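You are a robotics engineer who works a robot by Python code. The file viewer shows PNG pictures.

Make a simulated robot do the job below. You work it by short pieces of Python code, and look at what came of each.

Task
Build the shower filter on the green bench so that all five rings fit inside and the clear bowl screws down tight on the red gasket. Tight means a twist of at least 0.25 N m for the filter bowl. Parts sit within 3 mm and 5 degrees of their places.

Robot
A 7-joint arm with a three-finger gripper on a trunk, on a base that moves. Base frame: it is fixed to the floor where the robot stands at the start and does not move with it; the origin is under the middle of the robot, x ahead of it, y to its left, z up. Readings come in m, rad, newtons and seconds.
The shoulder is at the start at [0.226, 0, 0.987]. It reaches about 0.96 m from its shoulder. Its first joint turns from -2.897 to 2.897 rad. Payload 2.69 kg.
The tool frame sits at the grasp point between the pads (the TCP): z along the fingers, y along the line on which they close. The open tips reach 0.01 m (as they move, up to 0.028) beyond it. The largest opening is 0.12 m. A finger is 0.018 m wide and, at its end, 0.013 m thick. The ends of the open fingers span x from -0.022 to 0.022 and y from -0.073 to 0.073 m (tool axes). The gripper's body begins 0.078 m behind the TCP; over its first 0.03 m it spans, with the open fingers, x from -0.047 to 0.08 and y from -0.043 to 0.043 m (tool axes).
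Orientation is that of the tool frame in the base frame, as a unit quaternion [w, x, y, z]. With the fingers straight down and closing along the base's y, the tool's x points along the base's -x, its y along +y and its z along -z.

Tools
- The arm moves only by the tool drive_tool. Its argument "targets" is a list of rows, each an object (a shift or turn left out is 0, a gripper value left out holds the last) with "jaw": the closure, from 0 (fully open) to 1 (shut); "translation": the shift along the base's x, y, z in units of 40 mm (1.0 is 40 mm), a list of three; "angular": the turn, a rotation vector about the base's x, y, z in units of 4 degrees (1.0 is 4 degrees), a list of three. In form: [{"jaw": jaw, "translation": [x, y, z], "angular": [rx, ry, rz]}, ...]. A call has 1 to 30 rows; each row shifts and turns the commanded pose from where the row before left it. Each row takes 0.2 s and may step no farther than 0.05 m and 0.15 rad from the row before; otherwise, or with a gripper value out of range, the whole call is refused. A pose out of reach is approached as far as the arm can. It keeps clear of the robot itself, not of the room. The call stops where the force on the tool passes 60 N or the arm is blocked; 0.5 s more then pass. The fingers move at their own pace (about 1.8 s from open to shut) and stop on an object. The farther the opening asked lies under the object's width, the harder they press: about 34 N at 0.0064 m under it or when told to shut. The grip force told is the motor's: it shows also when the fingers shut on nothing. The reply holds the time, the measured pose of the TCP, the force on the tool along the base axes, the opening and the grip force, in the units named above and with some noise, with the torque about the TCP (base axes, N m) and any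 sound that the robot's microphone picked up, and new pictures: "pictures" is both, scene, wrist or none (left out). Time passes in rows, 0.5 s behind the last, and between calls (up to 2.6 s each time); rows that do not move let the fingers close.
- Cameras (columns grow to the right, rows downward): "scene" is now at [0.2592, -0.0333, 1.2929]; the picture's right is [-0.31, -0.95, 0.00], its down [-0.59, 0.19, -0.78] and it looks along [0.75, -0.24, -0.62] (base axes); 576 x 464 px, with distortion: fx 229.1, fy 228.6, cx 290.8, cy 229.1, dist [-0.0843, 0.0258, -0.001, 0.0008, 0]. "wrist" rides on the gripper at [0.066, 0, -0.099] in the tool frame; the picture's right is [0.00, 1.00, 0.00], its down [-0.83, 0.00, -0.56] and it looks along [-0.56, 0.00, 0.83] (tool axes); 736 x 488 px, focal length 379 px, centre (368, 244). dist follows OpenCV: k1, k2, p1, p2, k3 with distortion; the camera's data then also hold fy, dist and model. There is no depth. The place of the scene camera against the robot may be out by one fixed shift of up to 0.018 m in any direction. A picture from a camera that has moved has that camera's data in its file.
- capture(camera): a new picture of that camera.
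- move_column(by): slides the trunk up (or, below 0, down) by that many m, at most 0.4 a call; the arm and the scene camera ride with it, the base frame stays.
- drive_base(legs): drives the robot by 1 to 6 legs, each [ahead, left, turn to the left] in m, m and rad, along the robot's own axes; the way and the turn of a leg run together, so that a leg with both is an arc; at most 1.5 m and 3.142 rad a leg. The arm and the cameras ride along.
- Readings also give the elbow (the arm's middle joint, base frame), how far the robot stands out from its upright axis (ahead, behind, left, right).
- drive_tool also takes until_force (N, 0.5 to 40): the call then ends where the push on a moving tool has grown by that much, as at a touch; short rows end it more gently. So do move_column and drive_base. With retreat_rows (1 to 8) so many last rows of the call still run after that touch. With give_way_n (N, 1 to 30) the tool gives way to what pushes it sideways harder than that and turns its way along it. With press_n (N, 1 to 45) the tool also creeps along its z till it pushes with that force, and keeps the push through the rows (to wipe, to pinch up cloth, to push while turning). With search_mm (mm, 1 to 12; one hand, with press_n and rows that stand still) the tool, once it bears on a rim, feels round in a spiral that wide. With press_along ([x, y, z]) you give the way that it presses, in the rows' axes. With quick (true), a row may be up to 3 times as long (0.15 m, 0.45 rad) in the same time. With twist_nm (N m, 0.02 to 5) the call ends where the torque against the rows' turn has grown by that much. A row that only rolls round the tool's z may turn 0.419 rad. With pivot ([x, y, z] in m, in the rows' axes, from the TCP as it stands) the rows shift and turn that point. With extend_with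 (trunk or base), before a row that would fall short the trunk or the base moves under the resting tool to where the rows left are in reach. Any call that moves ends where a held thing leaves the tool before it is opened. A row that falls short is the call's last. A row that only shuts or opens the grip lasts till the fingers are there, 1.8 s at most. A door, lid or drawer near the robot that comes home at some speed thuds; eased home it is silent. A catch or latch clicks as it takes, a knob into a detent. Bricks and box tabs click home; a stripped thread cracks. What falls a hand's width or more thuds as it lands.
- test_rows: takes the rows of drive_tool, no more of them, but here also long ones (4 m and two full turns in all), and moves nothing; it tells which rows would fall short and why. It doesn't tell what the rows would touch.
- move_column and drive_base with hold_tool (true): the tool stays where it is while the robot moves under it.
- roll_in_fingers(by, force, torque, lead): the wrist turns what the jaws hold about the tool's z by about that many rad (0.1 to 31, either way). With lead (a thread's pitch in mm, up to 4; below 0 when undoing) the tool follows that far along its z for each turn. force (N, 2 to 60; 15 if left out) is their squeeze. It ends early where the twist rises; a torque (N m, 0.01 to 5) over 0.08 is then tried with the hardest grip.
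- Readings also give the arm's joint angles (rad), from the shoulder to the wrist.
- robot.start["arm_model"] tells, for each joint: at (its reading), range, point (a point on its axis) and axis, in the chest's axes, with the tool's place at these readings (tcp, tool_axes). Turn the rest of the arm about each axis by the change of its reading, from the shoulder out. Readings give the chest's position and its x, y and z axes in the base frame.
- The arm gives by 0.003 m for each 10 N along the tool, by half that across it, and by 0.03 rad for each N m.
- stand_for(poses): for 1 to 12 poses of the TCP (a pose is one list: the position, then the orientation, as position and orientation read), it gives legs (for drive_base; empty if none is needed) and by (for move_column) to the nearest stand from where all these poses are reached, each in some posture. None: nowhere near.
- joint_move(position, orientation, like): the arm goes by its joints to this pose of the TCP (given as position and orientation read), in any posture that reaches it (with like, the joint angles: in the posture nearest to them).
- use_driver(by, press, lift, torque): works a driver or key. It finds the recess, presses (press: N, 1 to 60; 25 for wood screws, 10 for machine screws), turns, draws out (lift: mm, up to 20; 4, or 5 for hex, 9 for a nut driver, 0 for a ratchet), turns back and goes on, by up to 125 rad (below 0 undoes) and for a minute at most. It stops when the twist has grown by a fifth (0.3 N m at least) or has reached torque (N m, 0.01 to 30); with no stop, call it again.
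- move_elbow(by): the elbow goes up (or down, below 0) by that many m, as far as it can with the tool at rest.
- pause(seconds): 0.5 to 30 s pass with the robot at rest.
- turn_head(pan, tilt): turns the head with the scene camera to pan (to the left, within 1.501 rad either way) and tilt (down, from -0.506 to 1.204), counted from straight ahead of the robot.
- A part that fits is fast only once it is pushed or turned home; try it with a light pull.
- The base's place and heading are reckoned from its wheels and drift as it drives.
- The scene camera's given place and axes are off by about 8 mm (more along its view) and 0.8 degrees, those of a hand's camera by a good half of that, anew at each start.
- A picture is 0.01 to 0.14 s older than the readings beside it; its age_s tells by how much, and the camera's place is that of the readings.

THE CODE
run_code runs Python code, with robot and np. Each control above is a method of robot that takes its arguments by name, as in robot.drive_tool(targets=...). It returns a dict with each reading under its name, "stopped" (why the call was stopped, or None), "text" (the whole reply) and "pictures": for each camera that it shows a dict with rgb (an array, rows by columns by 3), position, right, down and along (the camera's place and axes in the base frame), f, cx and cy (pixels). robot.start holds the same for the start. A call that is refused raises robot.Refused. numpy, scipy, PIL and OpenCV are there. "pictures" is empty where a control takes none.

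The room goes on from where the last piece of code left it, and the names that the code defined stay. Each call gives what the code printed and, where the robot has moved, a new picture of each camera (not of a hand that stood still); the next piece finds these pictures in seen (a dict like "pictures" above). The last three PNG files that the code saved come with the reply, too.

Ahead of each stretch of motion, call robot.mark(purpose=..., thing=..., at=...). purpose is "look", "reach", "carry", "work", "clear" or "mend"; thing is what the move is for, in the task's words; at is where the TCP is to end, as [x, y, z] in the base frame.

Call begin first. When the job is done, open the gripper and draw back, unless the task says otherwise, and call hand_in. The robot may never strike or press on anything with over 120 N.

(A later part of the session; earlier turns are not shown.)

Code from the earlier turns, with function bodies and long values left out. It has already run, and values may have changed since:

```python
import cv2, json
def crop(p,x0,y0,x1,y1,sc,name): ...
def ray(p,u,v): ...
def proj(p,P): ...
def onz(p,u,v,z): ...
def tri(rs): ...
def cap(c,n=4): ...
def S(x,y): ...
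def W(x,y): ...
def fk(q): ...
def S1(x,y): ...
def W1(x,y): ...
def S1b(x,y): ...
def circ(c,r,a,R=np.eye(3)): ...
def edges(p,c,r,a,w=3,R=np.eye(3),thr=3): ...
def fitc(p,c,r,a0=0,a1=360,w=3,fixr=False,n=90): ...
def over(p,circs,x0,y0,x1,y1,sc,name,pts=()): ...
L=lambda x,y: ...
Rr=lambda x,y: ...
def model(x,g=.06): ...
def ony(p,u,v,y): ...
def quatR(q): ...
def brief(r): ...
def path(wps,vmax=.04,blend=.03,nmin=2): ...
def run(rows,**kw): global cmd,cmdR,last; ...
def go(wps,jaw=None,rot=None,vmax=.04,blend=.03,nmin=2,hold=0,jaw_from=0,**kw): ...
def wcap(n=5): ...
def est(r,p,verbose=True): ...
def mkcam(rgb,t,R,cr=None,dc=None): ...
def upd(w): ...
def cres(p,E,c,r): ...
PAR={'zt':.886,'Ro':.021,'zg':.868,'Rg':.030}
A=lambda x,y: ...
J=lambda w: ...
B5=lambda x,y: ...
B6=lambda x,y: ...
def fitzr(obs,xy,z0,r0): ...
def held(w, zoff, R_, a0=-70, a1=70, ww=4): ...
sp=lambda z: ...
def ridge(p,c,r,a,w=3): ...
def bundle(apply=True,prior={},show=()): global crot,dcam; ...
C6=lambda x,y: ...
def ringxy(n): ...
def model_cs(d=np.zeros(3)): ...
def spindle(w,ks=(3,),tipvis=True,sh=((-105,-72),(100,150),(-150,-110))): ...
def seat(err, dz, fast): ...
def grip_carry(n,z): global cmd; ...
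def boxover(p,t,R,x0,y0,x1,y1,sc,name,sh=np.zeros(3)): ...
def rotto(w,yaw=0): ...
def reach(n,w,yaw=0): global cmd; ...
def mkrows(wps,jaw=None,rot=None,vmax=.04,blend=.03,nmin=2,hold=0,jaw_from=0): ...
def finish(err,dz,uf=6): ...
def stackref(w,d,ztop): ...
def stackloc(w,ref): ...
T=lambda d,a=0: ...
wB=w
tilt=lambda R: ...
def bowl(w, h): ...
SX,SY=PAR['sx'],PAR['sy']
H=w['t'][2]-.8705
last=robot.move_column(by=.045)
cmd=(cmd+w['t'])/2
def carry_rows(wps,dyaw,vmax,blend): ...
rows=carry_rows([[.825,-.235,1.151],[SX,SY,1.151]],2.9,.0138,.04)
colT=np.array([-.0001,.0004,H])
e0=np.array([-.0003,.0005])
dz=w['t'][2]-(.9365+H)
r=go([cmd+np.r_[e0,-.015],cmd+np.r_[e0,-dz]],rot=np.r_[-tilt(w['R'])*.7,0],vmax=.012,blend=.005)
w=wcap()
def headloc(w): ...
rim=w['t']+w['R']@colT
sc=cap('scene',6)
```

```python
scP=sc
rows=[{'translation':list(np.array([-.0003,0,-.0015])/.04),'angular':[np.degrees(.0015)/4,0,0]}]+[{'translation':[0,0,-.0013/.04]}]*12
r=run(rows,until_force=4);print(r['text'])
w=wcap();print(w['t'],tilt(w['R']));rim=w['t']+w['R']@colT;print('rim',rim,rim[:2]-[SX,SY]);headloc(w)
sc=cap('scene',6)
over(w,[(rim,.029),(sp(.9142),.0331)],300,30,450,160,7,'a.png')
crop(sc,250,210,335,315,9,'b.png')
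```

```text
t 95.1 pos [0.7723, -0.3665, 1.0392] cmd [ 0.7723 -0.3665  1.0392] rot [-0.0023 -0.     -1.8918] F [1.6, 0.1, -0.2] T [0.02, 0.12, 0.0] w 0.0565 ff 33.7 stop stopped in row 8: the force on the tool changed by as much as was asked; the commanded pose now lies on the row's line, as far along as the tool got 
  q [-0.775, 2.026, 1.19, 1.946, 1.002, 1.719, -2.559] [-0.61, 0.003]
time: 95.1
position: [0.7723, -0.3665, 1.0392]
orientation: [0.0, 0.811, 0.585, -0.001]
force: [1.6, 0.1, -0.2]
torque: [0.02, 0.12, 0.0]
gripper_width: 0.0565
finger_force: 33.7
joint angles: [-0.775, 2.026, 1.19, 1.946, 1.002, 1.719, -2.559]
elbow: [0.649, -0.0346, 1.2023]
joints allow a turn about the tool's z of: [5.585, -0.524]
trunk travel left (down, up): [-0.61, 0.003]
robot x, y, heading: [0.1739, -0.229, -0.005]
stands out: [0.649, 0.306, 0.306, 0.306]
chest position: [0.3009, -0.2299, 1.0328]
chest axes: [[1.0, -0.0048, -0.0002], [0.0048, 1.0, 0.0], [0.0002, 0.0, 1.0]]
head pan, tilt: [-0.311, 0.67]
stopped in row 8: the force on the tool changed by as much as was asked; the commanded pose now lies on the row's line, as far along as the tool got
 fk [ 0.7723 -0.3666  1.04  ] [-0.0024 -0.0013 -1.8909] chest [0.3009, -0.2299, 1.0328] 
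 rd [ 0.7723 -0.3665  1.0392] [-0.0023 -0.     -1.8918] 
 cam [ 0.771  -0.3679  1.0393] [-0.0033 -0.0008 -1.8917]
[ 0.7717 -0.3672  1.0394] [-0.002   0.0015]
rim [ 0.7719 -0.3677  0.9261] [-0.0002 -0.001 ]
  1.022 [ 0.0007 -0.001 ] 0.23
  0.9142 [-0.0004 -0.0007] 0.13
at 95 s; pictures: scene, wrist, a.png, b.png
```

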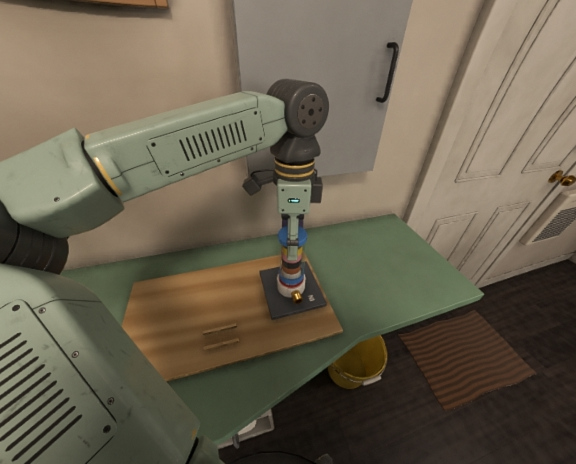

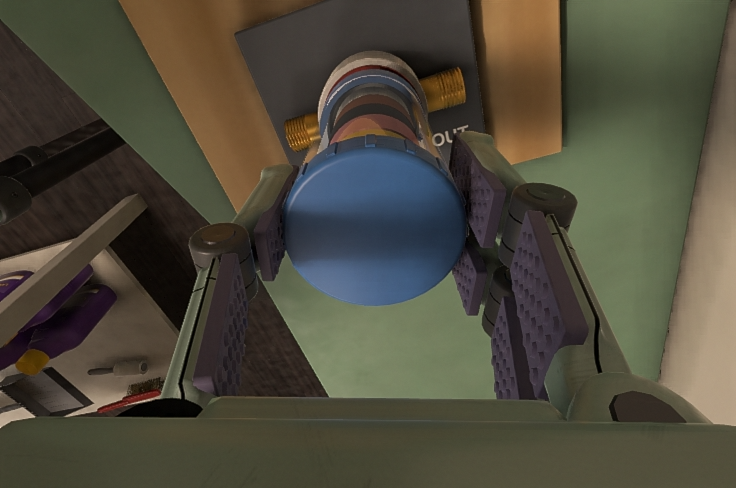

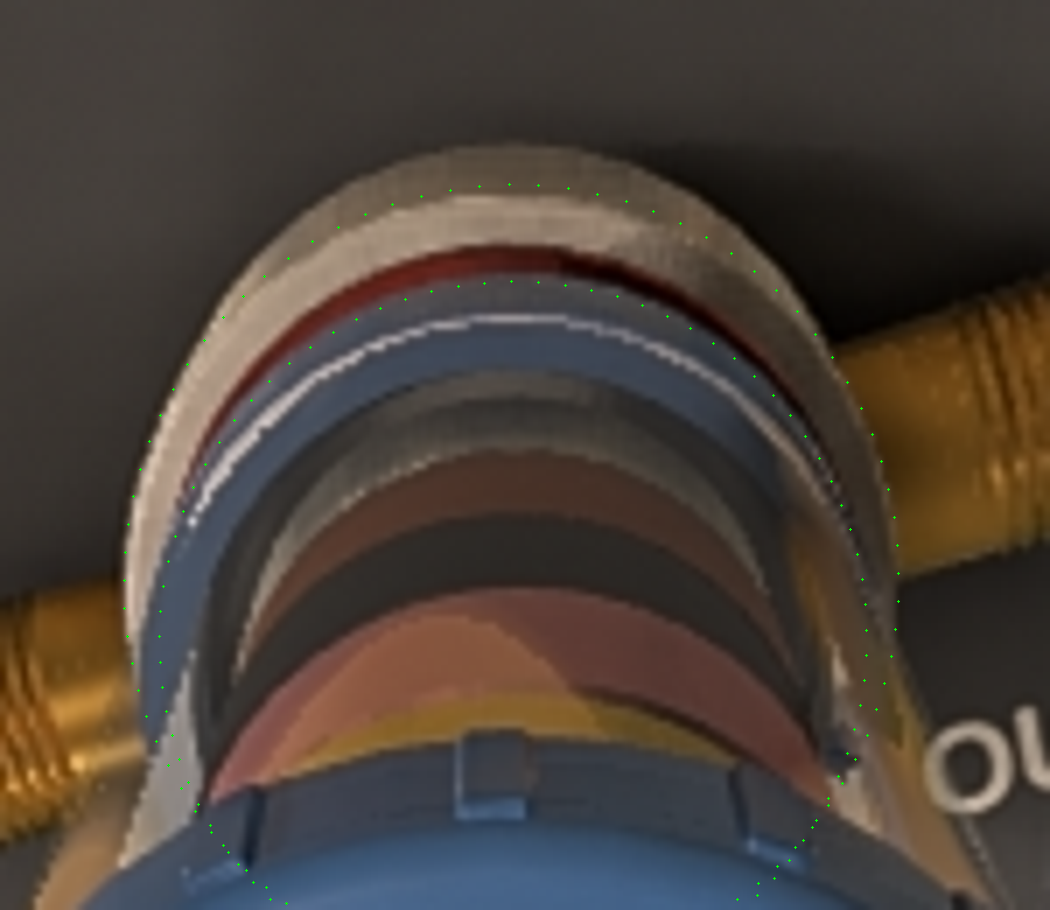

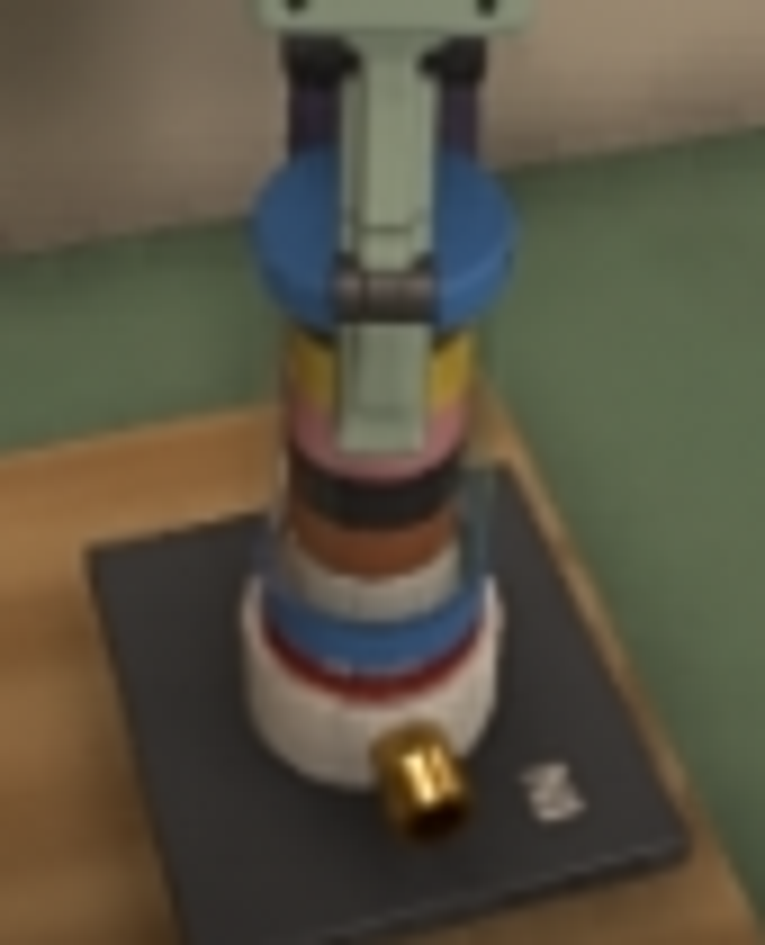

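```python
robot.mark(purpose='work',thing='clear bowl',at=[float(SX),float(SY),1.032])
def turn(a,step):
    n=int(np.ceil(abs(a)/step))+1;v=np.ones(n);v[0]=v[-1]=.5
    return [{'angular':[0,0,np.degrees(a*x/v.sum())/4]} for x in v]
z_start=w['t'][2]
r=run(turn(-5.4,.27),press_n=5,twist_nm=.3);print(r['text'][-420:])
w=wcap();print(w['t'],tilt(w['R']),'sunk',z_start-w['t'][2]);headloc(w)
sc=cap('scene',6)
crop(w,260,30,490,320,4,'a.png');crop(sc,250,210,335,325,9,'b.png')
```

```text
t 99.8 pos [0.7723, -0.3663, 1.037] cmd [ 0.7723 -0.3663  1.037 ] rot [-0.0042  0.     -1.006 ] F [4.0, -1.9, 2.7] T [0.03, 0.03, 0.04] w 0.0565 ff 33.2 stop None 
  q [-0.607, 1.709, 1.0, 1.95, 1.196, 2.032, 2.674] [-0.61, 0.003]
, 1.709, 1.0, 1.95, 1.196, 2.032, 2.674]
elbow: [0.7104, -0.0545, 1.1011]
joints allow a turn about the tool's z of: [0.175, -5.934]
trunk travel left (down, up): [-0.61, 0.003]
robot x, y, heading: [0.1739, -0.229, -0.005]
stands out: [0.648, 0.306, 0.306, 0.306]
chest position: [0.3008, -0.23, 1.0328]
chest axes: [[1.0, -0.0049, -0.0001], [0.0049, 1.0, 0.0001], [0.0001, -0.0001, 1.0]]
head pan, tilt: [-0.311, 0.67]
 fk [ 0.772  -0.3666  1.0379] [-0.002   0.0008 -1.0097] chest [0.3008, -0.23, 1.0328] 
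 rd [ 0.7723 -0.3663  1.037 ] [-0.0042  0.     -1.006 ] 
 cam [ 0.7725 -0.3665  1.038 ] [-0.0018  0.     -1.0097]
[ 0.7723 -0.3665  1.0377] [-0.0017  0.0013] sunk 0.00171212059868453
  1.022 [0.0021 0.0006] 0.12
  0.9142 [0.0002 0.0003] 0.07
at 100 s; pictures: scene, wrist, a.png, b.png
```

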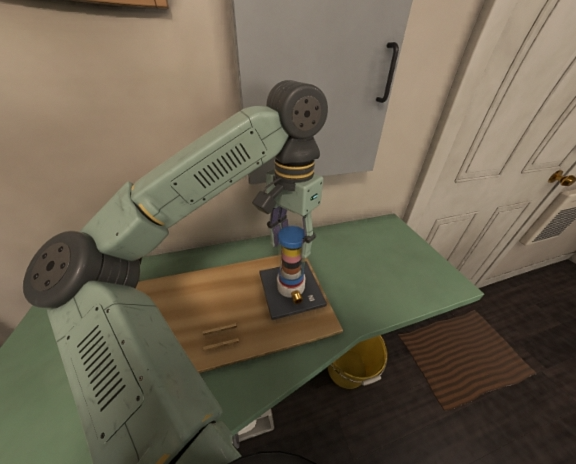

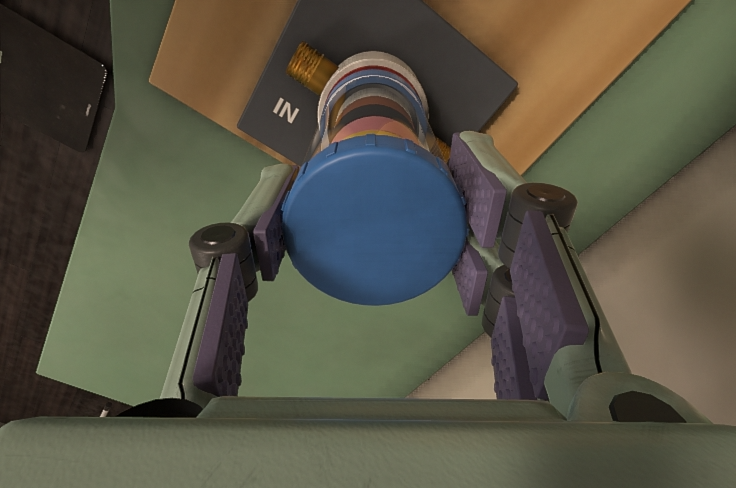

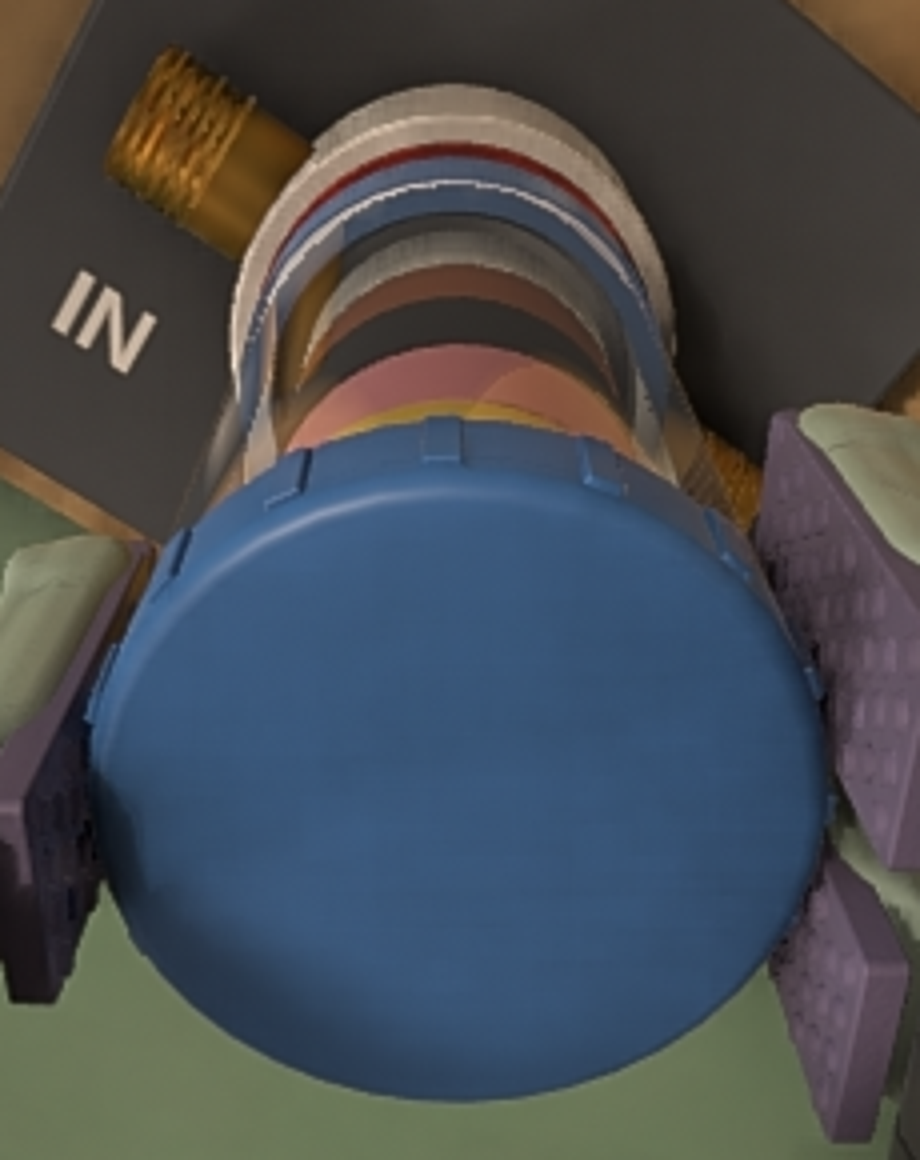

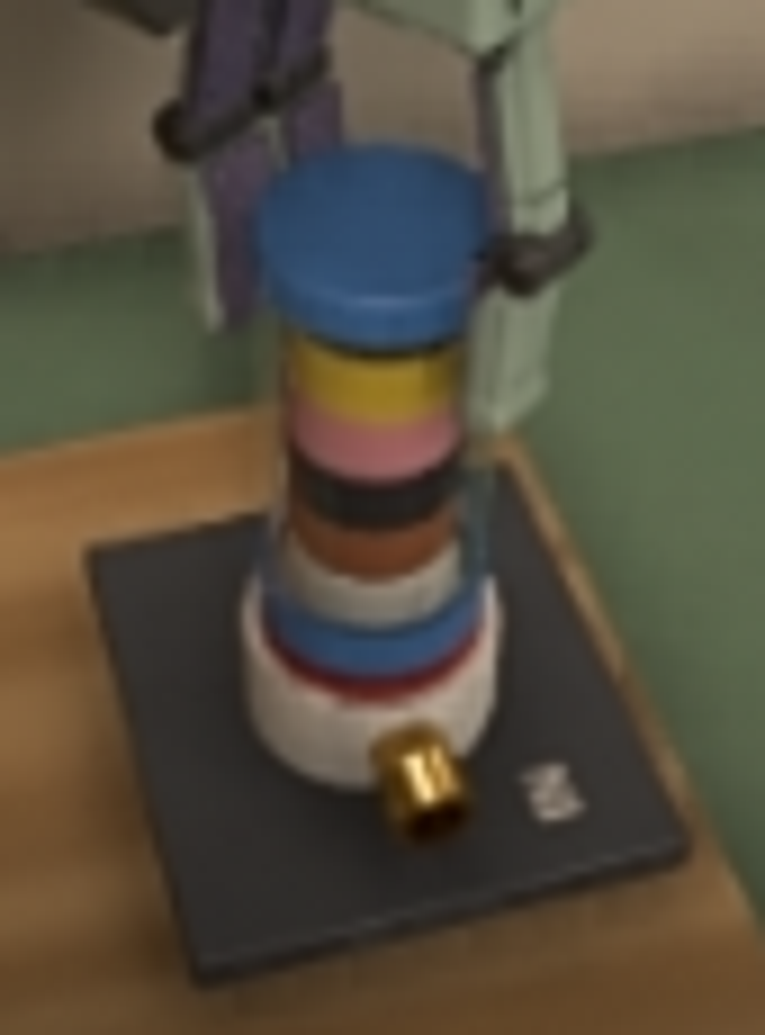

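```python
rows=[{'jaw':J(.069),'translation':[.0004/.04,-.0002/.04,.0008/.04]}]+turn(5.4,.39)
print(robot.test_rows(targets=rows)['text'])
r=run(rows);print([l for l in r['text'].split('\n') if 'allow' in l or 'sound' in l or 'elbow' in l])
w=wcap();print(w['t'],tilt(w['R']))
def captop(w,z):
    yaw=np.degrees(np.arctan2(w['R'][1,0],w['R'][0,0]))
    c,r_,e,_=fitc(w,np.r_[SX,SY,z],.0283,a0=yaw+105,a1=yaw+255,w=5,fixr=True);print('top',c,c-w['t'],round(e*1e3,2));return c
c=captop(w,1.0453);headloc(w)
```

```text
every row is in reach
t 103.7 pos [0.7714, -0.3674, 1.037] cmd [ 0.7727 -0.3665  1.0378] rot [ 0.0023 -0.0023 -1.8846] F [0.0, 0.5, -0.1] T [-0.01, 0.05, -0.02] w 0.0696 ff 0.0 stop None 
  q [-0.773, 2.021, 1.194, 1.953, 1.011, 1.717, -2.571] [-0.61, 0.003]
['elbow: [0.6536, -0.0342, 1.2034]', "joints allow a turn about the tool's z of: [5.585, -0.524]"]
 fk [ 0.7725 -0.3667  1.0372] [ 0.0026 -0.0001 -1.8837] chest [0.3014, -0.2315, 1.0335] 
 rd [ 0.7714 -0.3674  1.037 ] [ 0.0023 -0.0023 -1.8846] 
 cam [ 0.771  -0.368   1.0383] [ 0.0007 -0.0017 -1.8866]
[ 0.7715 -0.3675  1.0377] [-0.     -0.0017]
top [ 0.7715 -0.3682  1.0453] [ 0.     -0.0007  0.0076] 0.06
  1.022 [ 0.0011 -0.0004] 0.22
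  0.9142 [-0.0004 -0.001 ] 0.12
at 104 s; pictures: scene, wrist
```

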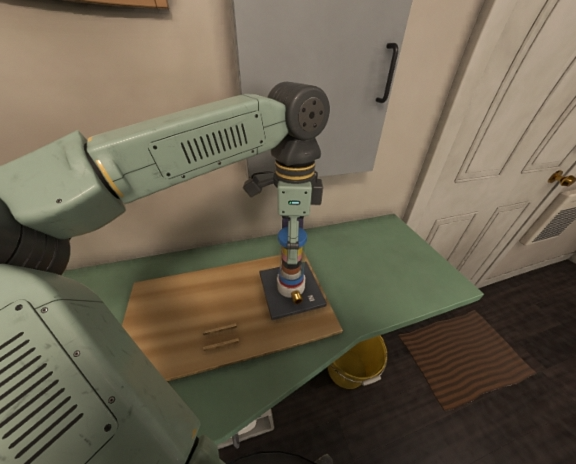

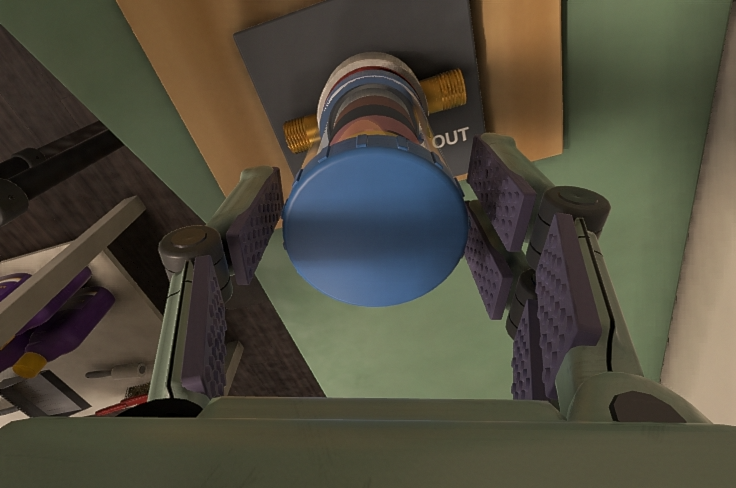

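```python
z_start=w['t'][2]
r=run([{'jaw':J(.049)}]+turn(-5.1,.22),press_n=5,twist_nm=.18);print(r['text'][-200:])
w=wcap();print(w['t'],tilt(w['R']),'sunk',z_start-w['t'][2]);c=captop(w,w['t'][2]+.0076)
sc=cap('scene',6)
crop(sc,250,210,335,325,9,'b.png')
```

```text
t 110.1 pos [0.7716, -0.3656, 1.036] cmd [ 0.7716 -0.3656  1.036 ] rot [ 0.0041  0.0082 -0.7049] F [0.0, 0.0, 4.4] T [0.03, 0.03, 0.03] w 0.0564 ff 32.7 stop None 
  q [-0.607, 1.705, 1.005, 1.953, 1.199, 2.032, 2.368] [-0.61, 0.003]
]
stands out: [0.644, 0.306, 0.306, 0.306]
chest position: [0.3012, -0.2315, 1.0335]
chest axes: [[1.0, -0.0049, 0.0003], [0.0049, 1.0, -0.0001], [-0.0003, 0.0001, 1.0]]
head pan, tilt: [-0.311, 0.67]
 fk [ 0.772  -0.3664  1.0358] [ 0.0005  0.0044 -0.7042] chest [0.3012, -0.2315, 1.0335] 
 rd [ 0.7716 -0.3656  1.036 ] [ 0.0041  0.0082 -0.7049] 
 cam [ 0.7706 -0.3673  1.0352] [ 0.0002  0.0039 -0.7064]
[ 0.7712 -0.3667  1.0355] [0.0023 0.004 ] sunk 0.002184077347255675
top [ 0.7723 -0.3673  1.0431] [ 0.0011 -0.0006  0.0076] 0.04
at 110 s; pictures: scene, wrist, b.png
```

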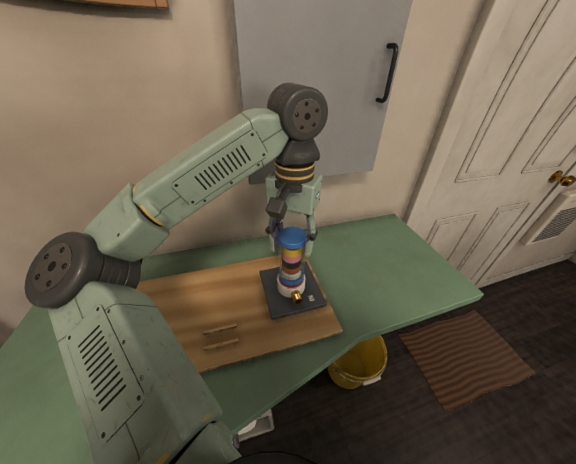

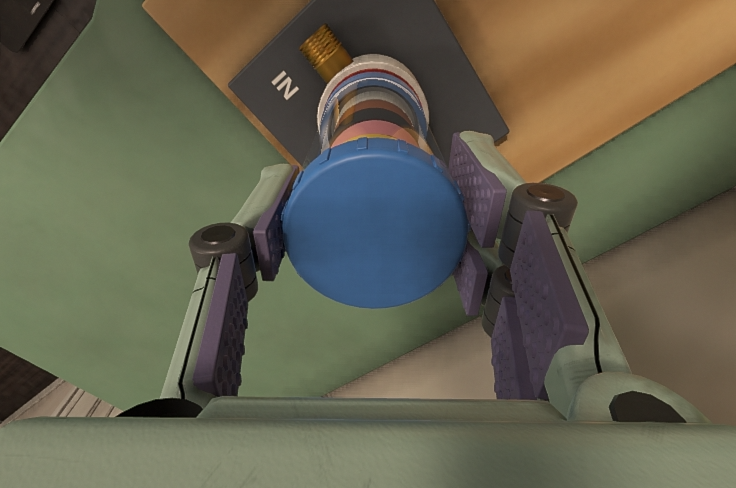

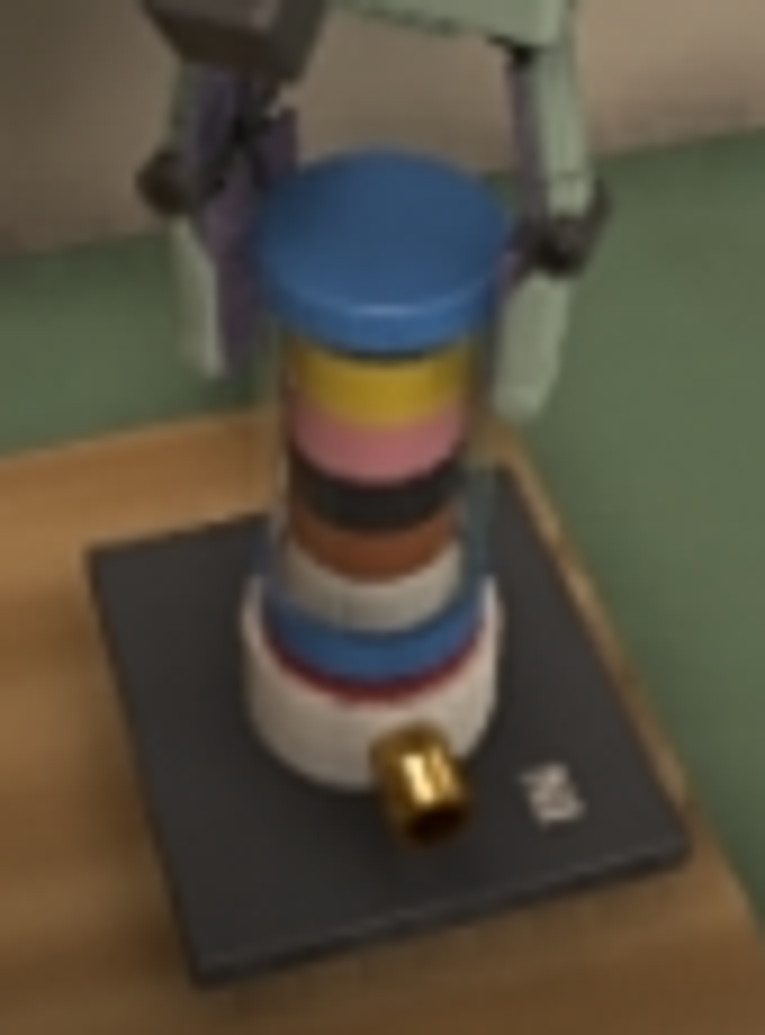

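```python
def rewind(a):
    global w
    r=run([{'jaw':J(.069),'translation':[0,0,.0008/.04]}]+turn(a,.39));assert not r['stopped']
    w=wcap();print(w['t'],tilt(w['R']));c=captop(w,w['t'][2]+.0076);return (c-w['t'])[:2]
e=rewind(5.1);assert np.abs(e).max()<.003
z_start=w['t'][2]
r=run([{'jaw':J(.064),'translation':list(np.r_[e*.7,0]/.04)},{'jaw':J(.049)}]+turn(-5.1,.2),press_n=5,twist_nm=.18);print(r['text'][-200:])
w=wcap();print(w['t'],tilt(w['R']),'sunk',z_start-w['t'][2]);c=captop(w,w['t'][2]+.0076)
sc=cap('scene',6)
crop(sc,250,210,335,325,9,'b.png')
```

```text
t 114.2 pos [0.7724, -0.3671, 1.0349] cmd [ 0.7716 -0.3656  1.0368] rot [ 0.0047 -0.     -1.889 ] F [0.0, -0.8, 0.2] T [0.01, -0.01, 0.01] w 0.0692 ff 0.1 stop None 
  q [-0.768, 2.007, 1.189, 1.958, 1.023, 1.726, -2.578] [-0.61, 0.003]
 fk [ 0.7723 -0.3666  1.0347] [ 0.0057 -0.0004 -1.8862] chest [0.3005, -0.2312, 1.0327] 
 rd [ 0.7724 -0.3671  1.0349] [ 0.0047 -0.     -1.889 ] 
 cam [ 0.7701 -0.3673  1.0351] [ 0.0055  0.0002 -1.8899]
[ 0.7712 -0.3671  1.035 ] [ 0.0027 -0.0038]
top [ 0.7704 -0.3695  1.0426] [-0.0009 -0.0024  0.0076] 0.1
t 121.2 pos [0.7732, -0.3679, 1.0304] cmd [ 0.7732 -0.3679  1.0304] rot [ 0.002  -0.002  -0.7042] F [4.1, 0.5, 2.7] T [-0.01, -0.15, 0.02] w 0.0563 ff 32.6 stop None 
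  q [-0.604, 1.696, 1.009, 1.96, 1.213, 2.03, 2.365] [-0.61, 0.003]
5]
stands out: [0.645, 0.306, 0.306, 0.306]
chest position: [0.3007, -0.231, 1.0326]
chest axes: [[1.0, -0.0049, -0.0001], [0.0049, 1.0, -0.0001], [0.0001, 0.0001, 1.0]]
head pan, tilt: [-0.311, 0.67]
 fk [ 0.773  -0.3677  1.0309] [ 0.0026 -0.001  -0.7033] chest [0.3007, -0.231, 1.0326] 
 rd [ 0.7732 -0.3679  1.0304] [ 0.002  -0.002  -0.7042] 
 cam [ 0.7717 -0.3691  1.0306] [-0.0002 -0.003  -0.7072]
[ 0.7724 -0.3685  1.0306] [ 0.0003 -0.0023] sunk 0.004356770606269267
top [ 0.7746 -0.3694  1.0382] [ 0.0022 -0.0009  0.0076] 0.1
at 121 s; pictures: scene, wrist, b.png
```

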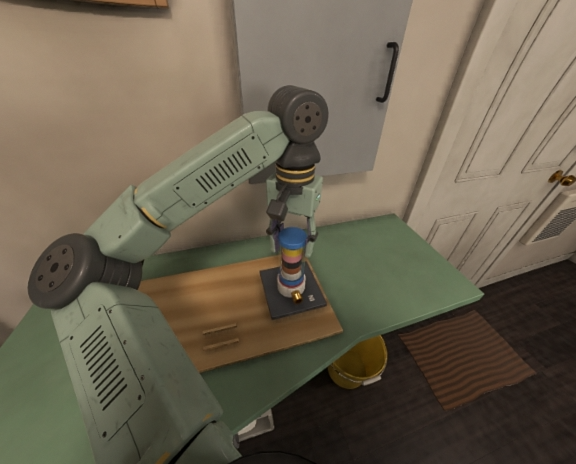

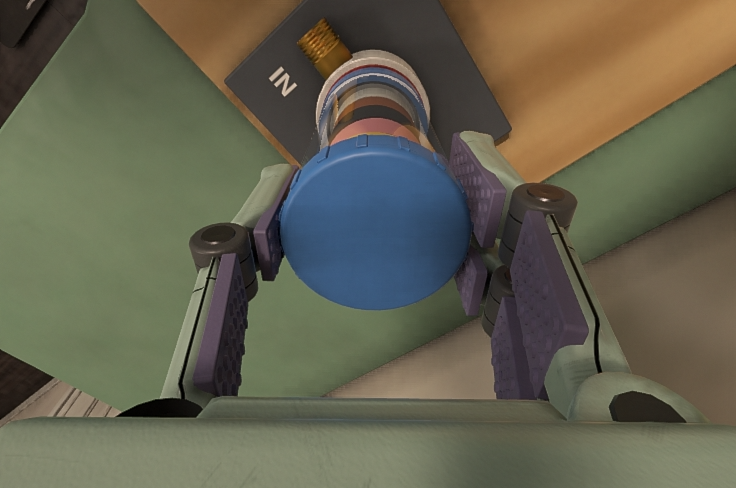

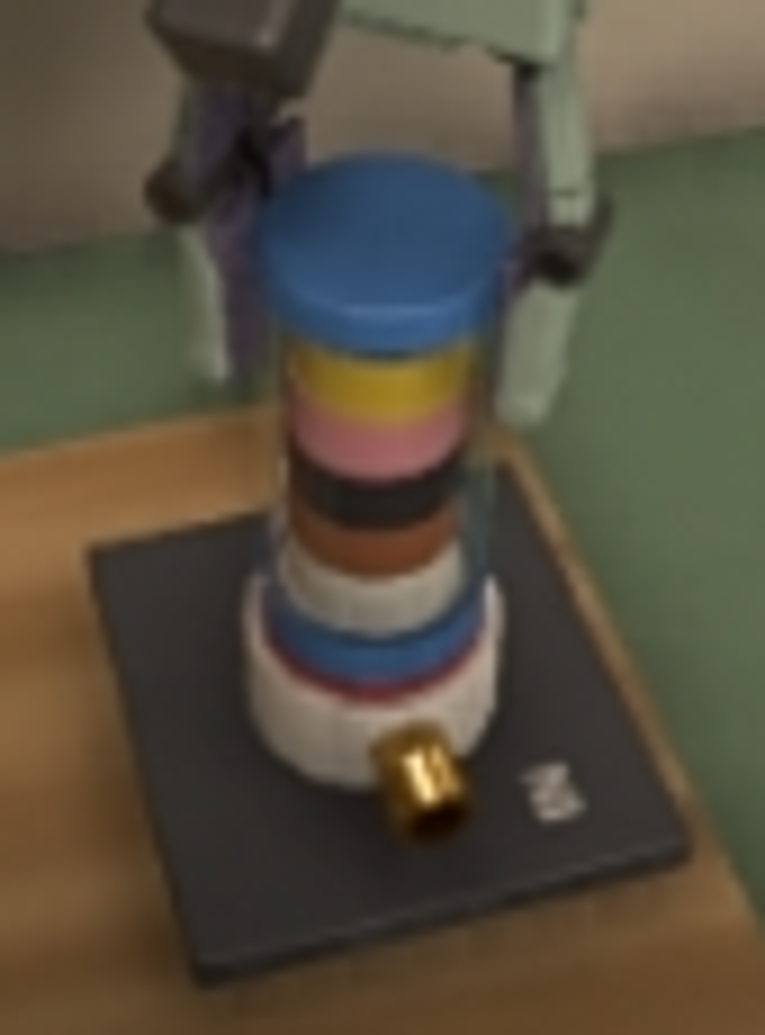

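```python
def capedges(w,z):
    yaw=np.degrees(np.arctan2(w['R'][1,0],w['R'][0,0]))
    return fitc(w,np.r_[w['t'][:2],z],.0283,a0=yaw+95,a1=yaw+265,w=6)
c,R_ref,e,_=capedges(wB['b'],.9917);print('ref',c,R_ref,e)
def captop(w,z):
    c,r_,e,_=capedges(w,z);c=w['position']+(c-w['position'])*R_ref/r_;print('top',c,'from TCP',c-w['t'],'rim z',round(c[2]-.1212,4),round(e*1e3,2));return c
c=captop(w,w['t'][2]+.010);headloc(w)
print(robot.test_rows(targets=turn(5.1,.39))['text'])
```

```text
ref [ 0.8418 -0.194   0.9917] 0.027953021741309442 3.340864664316129e-05
top [ 0.7711 -0.3669  1.043 ] from TCP [-0.0013  0.0016  0.0124] rim z 0.9218 0.05
  1.022 [0.0014 0.0015] 0.17
  0.9142 [-0.0008 -0.0005] 0.11
every row is in reach
at 121 s; pictures: scene, wrist
```

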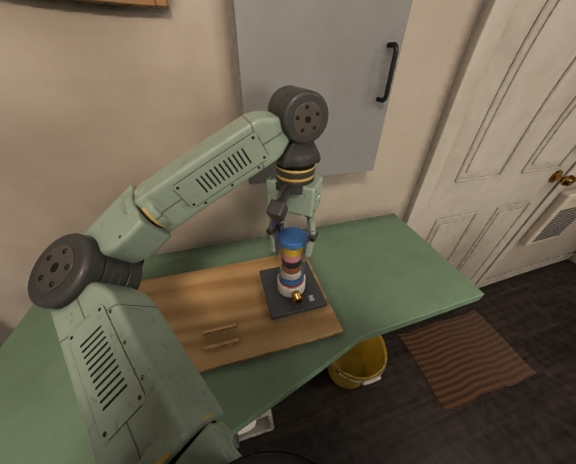

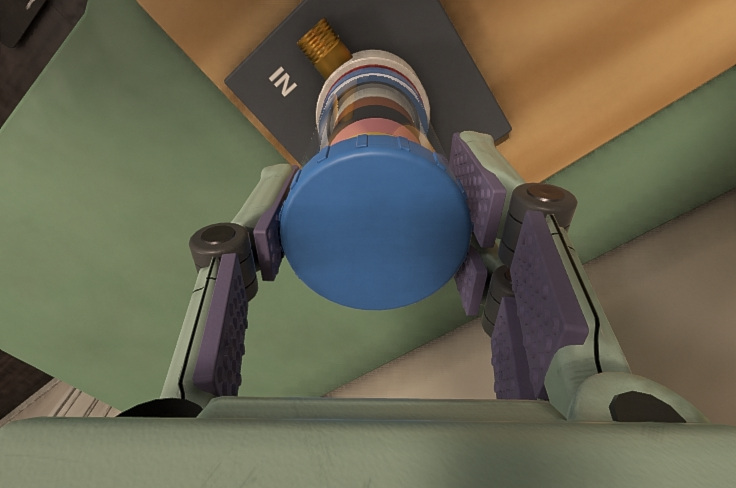

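```python
def rewind(a,d):
    global w
    rows=turn(a,.39)
    r=run([{'jaw':J(.069),'translation':list(np.array(d)/.04)}]+rows);assert not r['stopped']
    w=wcap();print(w['t'],tilt(w['R']))
rewind(5.1,[0,.0012,.003]);c=captop(w,1.042);headloc(w)
```

```text
t 124.9 pos [0.7707, -0.3668, 1.0322] cmd [ 0.7732 -0.3667  1.0334] rot [ 0.0023  0.0023 -1.889 ] F [-0.2, 0.2, -0.7] T [-0.03, -0.01, 0.0] w 0.0691 ff 0.1 stop None 
  q [-0.766, 2.004, 1.192, 1.96, 1.025, 1.726, -2.578] [-0.609, 0.004]
 fk [ 0.7721 -0.3668  1.0319] [ 0.0047  0.0025 -1.8883] chest [0.3022, -0.2298, 1.0317] 
 rd [ 0.7707 -0.3668  1.0322] [ 0.0023  0.0023 -1.889 ] 
 cam [ 0.7715 -0.3671  1.0334] [ 0.0018  0.0008 -1.8887]
[ 0.7715 -0.3669  1.0327] [ 0.0026 -0.0012]
top [ 0.7716 -0.3664  1.0439] from TCP [0.0002 0.0006 0.0112] rim z 0.9227 0.04
  1.022 [0.0005 0.0002] 0.11
  0.9142 [-0.0007 -0.0008] 0.16
at 125 s; pictures: scene, wrist
```

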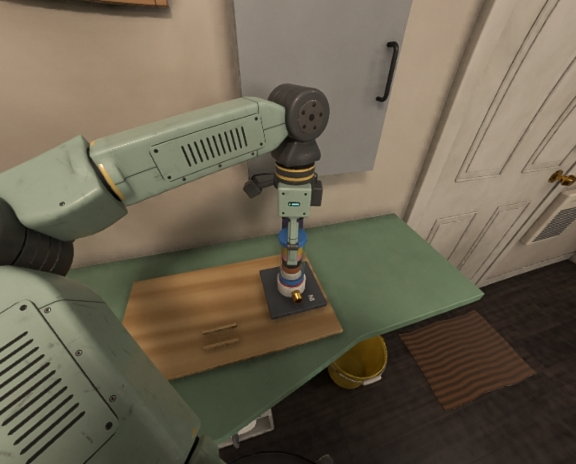

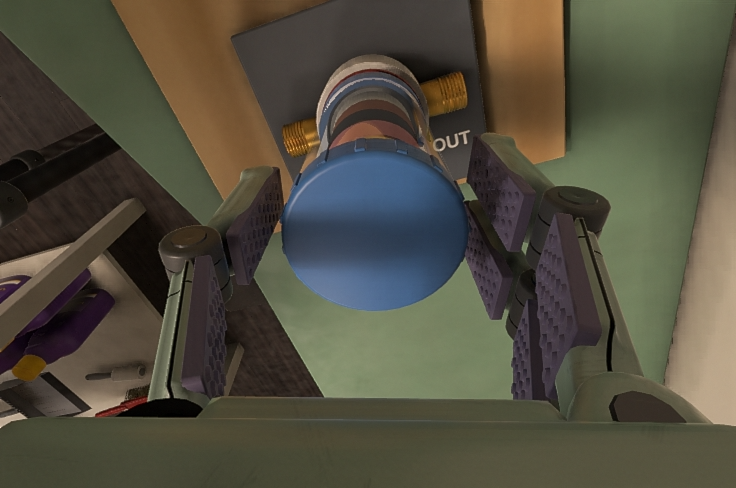

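```python
z_start=w['t'][2]
r=run([{'jaw':J(.049)}]+turn(-5.1,.19),press_n=5,twist_nm=.18);print(r['text'][-200:])
w=wcap();print(w['t'],tilt(w['R']),'sunk',z_start-w['t'][2]);c=captop(w,w['t'][2]+.011)
sc=cap('scene',6)
crop(sc,250,210,335,325,9,'b.png')
```

```text
t 130.5 pos [0.7723, -0.3664, 1.0317] cmd [ 0.7723 -0.3664  1.0317] rot [-0.0021  0.      1.0033] F [2.2, 3.0, -0.4] T [0.19, 0.13, -0.61] w 0.0559 ff 32.9 stop stopped in row 21: the torque grew by the amount asked; the commanded pose is now the measured one 
  q [-0.623, 1.719, 1.021, 1.962, 1.194, 2.004, 0.667] [-0.608, 0.005]
1.0, -0.0048, -0.0001], [0.0048, 1.0, -0.0001], [0.0001, 0.0001, 1.0]]
head pan, tilt: [-0.311, 0.67]
stopped in row 21: the torque grew by the amount asked; the commanded pose is now the measured one
 fk [ 0.7719 -0.3666  1.031 ] [-0.0016  0.0009  1.0054] chest [0.3023, -0.2296, 1.0316] 
 rd [ 0.7723 -0.3664  1.0317] [-0.0021  0.      1.0033] 
 cam [ 0.7716 -0.3672  1.03  ] [-0.0016 -0.001   1.0052]
[ 0.7719 -0.3668  1.0307] [-0.0013 -0.0009] sunk 0.0020218673247902608
top [ 0.7709 -0.3678  1.0421] from TCP [-0.0009 -0.001   0.0114] rim z 0.9209 0.04
at 131 s; pictures: scene, wrist, b.png
```

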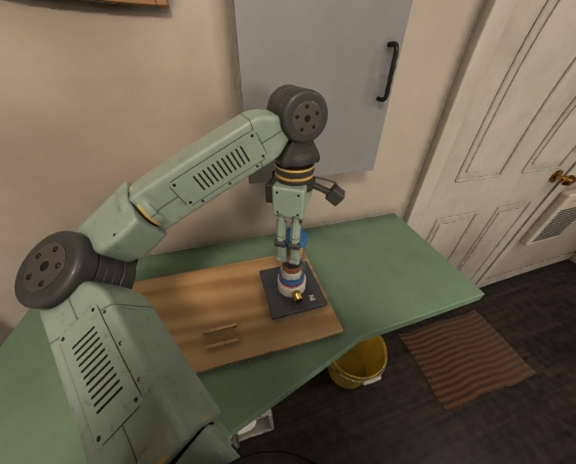

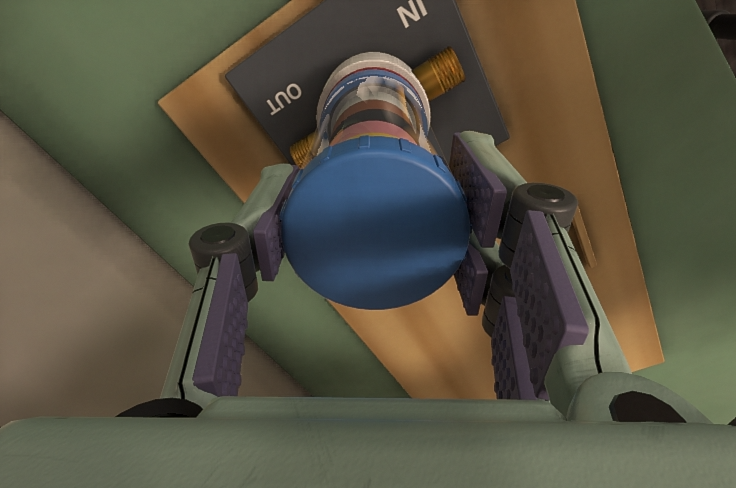

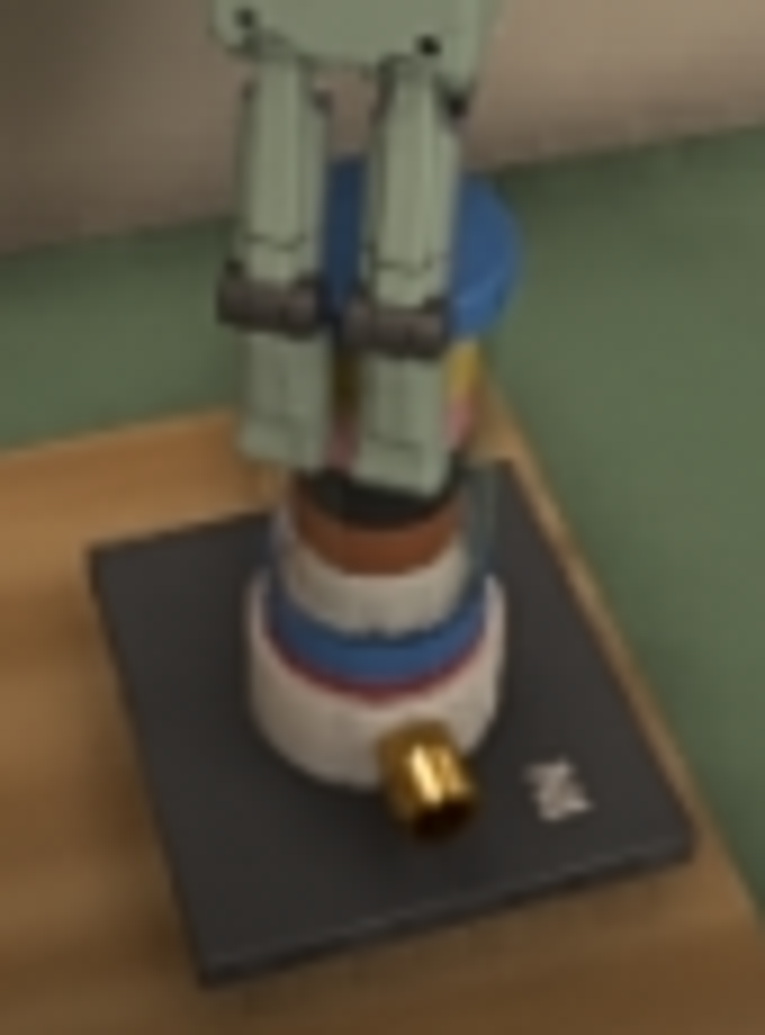

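```python
print(r['text'])
def shift(a,b,x0,y0,x1,y1):
    A=np.float32(a['rgb'].mean(2))[y0:y1,x0:x1];B=np.float32(b['rgb'].mean(2))[y0:y1,x0:x1]
    return cv2.findTransformECC(A,B,np.eye(2,3,dtype=np.float32),cv2.MOTION_TRANSLATION,(3,100,1e-6),None,1)[1][:,2]
for n,b in[('plate fl',(264,308,282,324)),('plate fr',(316,297,332,313)),('plate bl',(254,264,268,280)),('board fr',(332,322,350,340)),('bench corner',(468,284,492,304))]:print(n,shift(scP,sc,*b))
crop(w,240,30,510,320,4,'a.png')
```

```text
time: 130.5
position: [0.7723, -0.3664, 1.0317]
orientation: [0.0, -0.481, 0.877, -0.001]
force: [2.2, 3.0, -0.4]
torque: [0.19, 0.13, -0.61]
gripper_width: 0.0559
finger_force: 32.9
joint angles: [-0.623, 1.719, 1.021, 1.962, 1.194, 2.004, 0.667]
elbow: [0.7103, -0.0453, 1.1037]
joints allow a turn about the tool's z of: [2.269, -3.84]
trunk travel left (down, up): [-0.608, 0.005]
robot x, y, heading: [0.1738, -0.2289, -0.005]
stands out: [0.647, 0.306, 0.306, 0.306]
chest position: [0.3023, -0.2296, 1.0316]
chest axes: [[1.0, -0.0048, -0.0001], [0.0048, 1.0, -0.0001], [0.0001, 0.0001, 1.0]]
head pan, tilt: [-0.311, 0.67]
stopped in row 21: the torque grew by the amount asked; the commanded pose is now the measured one
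plate fl [0.688  0.0596]
plate fr [ 0.2902 -0.4566]
plate bl [ 0.1046 -0.0486]
board fr [ 0.2708 -0.0246]
bench corner [ 0.3377 -0.268 ]
at 131 s; pictures: a.png
```

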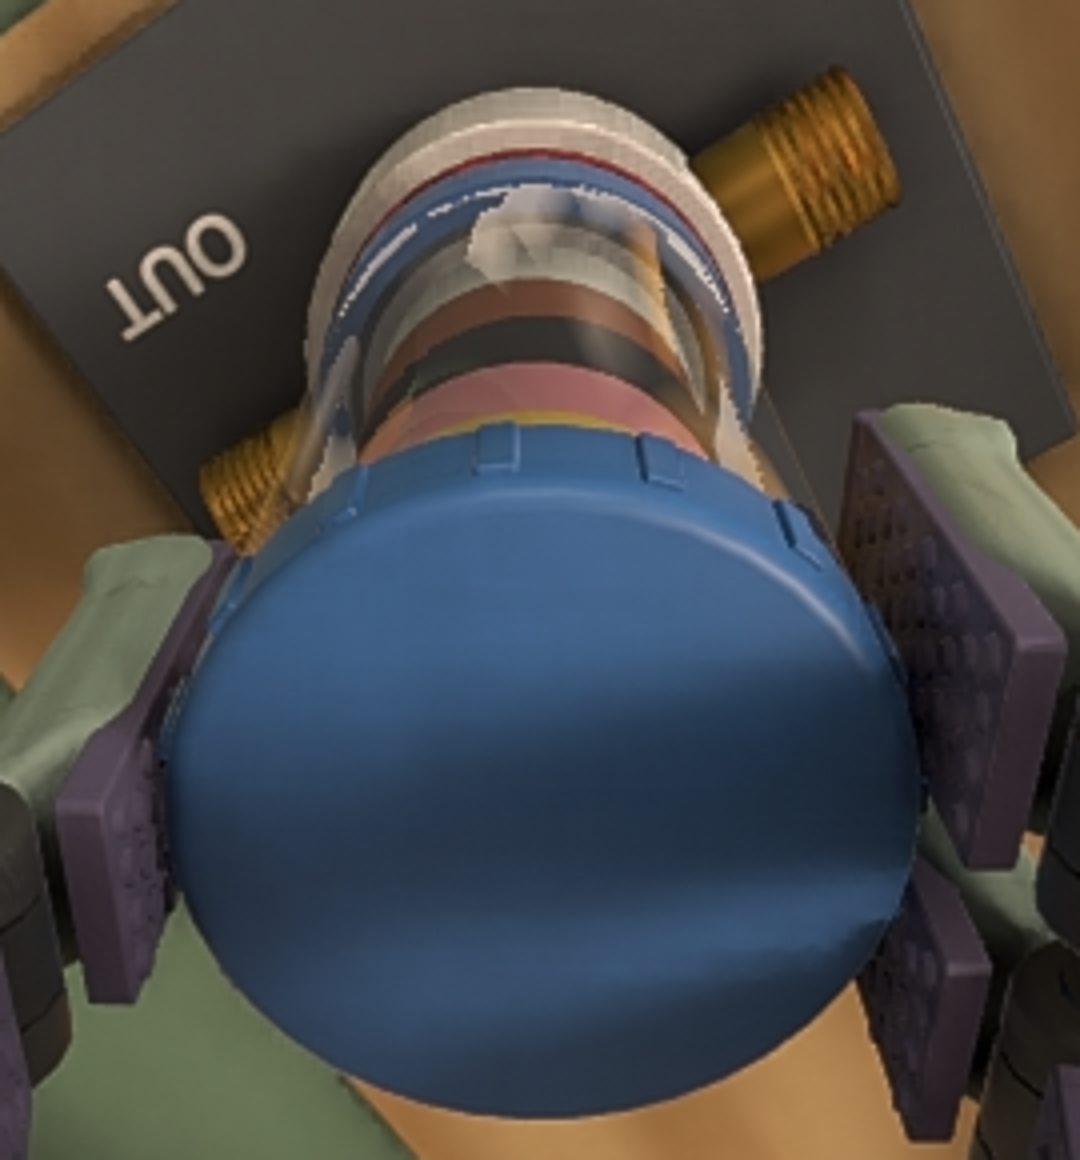

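```python
wT=w;scT=sc
rows=[{'angular':[0,0,np.degrees(-.006)/4]}]*6+[{'translation':[0,0,0]}]*2
r=run(rows,twist_nm=1.05)
w=wcap();sc=cap('scene',6)
for n,b in[('plate fl',(264,308,282,324)),('plate fr',(316,297,332,313)),('plate bl',(254,264,268,280)),('board fr',(332,322,350,340))]:print(n,shift(scT,sc,*b))
```

```text
t 132.7 pos [0.7723, -0.3664, 1.0317] cmd [ 0.7723 -0.3664  1.0317] rot [-0.0021  0.      1.0033] F [-1.5, -0.3, -0.1] T [0.01, -0.01, 0.55] w 0.0559 ff 33.3 stop None 
  q [-0.693, 1.84, 1.101, 1.963, 1.124, 1.876, 0.726] [-0.608, 0.005]
 fk [ 0.7722 -0.3664  1.0308] [-0.0013 -0.0002  1.0067] chest [0.3013, -0.2303, 1.032] 
 rd [ 0.7723 -0.3664  1.0317] [-0.0021  0.      1.0033] 
 cam [ 0.7716 -0.3671  1.03  ] [-0.0018 -0.0007  1.0052]
plate fl [-0.0776  0.163 ]
plate fr [-0.3585  0.2864]
plate bl [-0.0238  0.2959]
board fr [-0.3291  0.0133]
at 133 s; pictures: scene, wrist
```

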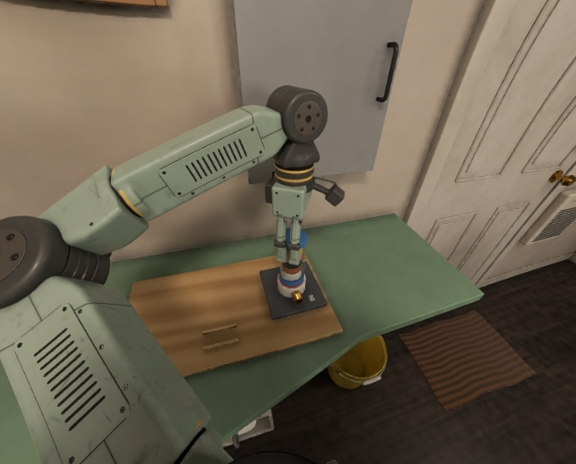

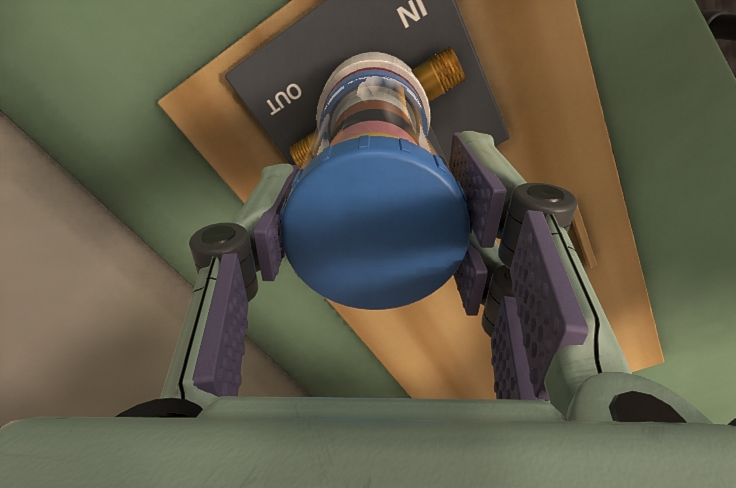

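```python
robot.mark(purpose='clear',thing='clear bowl',at=[.69,-.48,1.09])
rows=[{'jaw':J(.066),'angular':[0,0,np.degrees(.017)/4]},{'jaw':J(.074)}]+mkrows([[cmd[0],cmd[1],1.098],[.69,-.48,1.09]],jaw=J(.10),vmax=.03,blend=.02)
t=robot.test_rows(targets=rows)['text'];print(t);assert 'every row is in reach' in t
r=run(rows);print(r['text'][-150:])
w=wcap(8);sc=cap('scene',10)
crop(w,290,150,470,400,5,'a.png');crop(sc,255,220,330,320,11,'b.png')
```

```text
every row is in reach
t 136.3 pos [0.6893, -0.4805, 1.0895] cmd [ 0.69 -0.48  1.09] rot [-0.0042 -0.0021  1.0088] F [-0.2, 0.1, 0.8] T [-0.01, -0.01, 0.01] w 0.0997 ff 0.1 stop None 
  q [-0.417, 2.063, 1.084, 1.88, 0.935, 1.82, 0.459] [-0.608, 0.005]
0.328]
chest position: [0.3016, -0.2312, 1.0303]
chest axes: [[1.0, -0.0049, 0.0], [0.0049, 1.0, 0.0], [0.0, 0.0, 1.0]]
head pan, tilt: [-0.311, 0.67]
 fk [ 0.69   -0.4801  1.0894] [-0.0022  0.0009  1.0079] chest [0.3016, -0.2312, 1.0303] 
 rd [ 0.6893 -0.4805  1.0895] [-0.0042 -0.0021  1.0088] 
 cam [ 0.6891 -0.4788  1.0911] [-0.0013 -0.0016  1.0085]
at 136 s; pictures: scene, wrist, a.png, b.png
```

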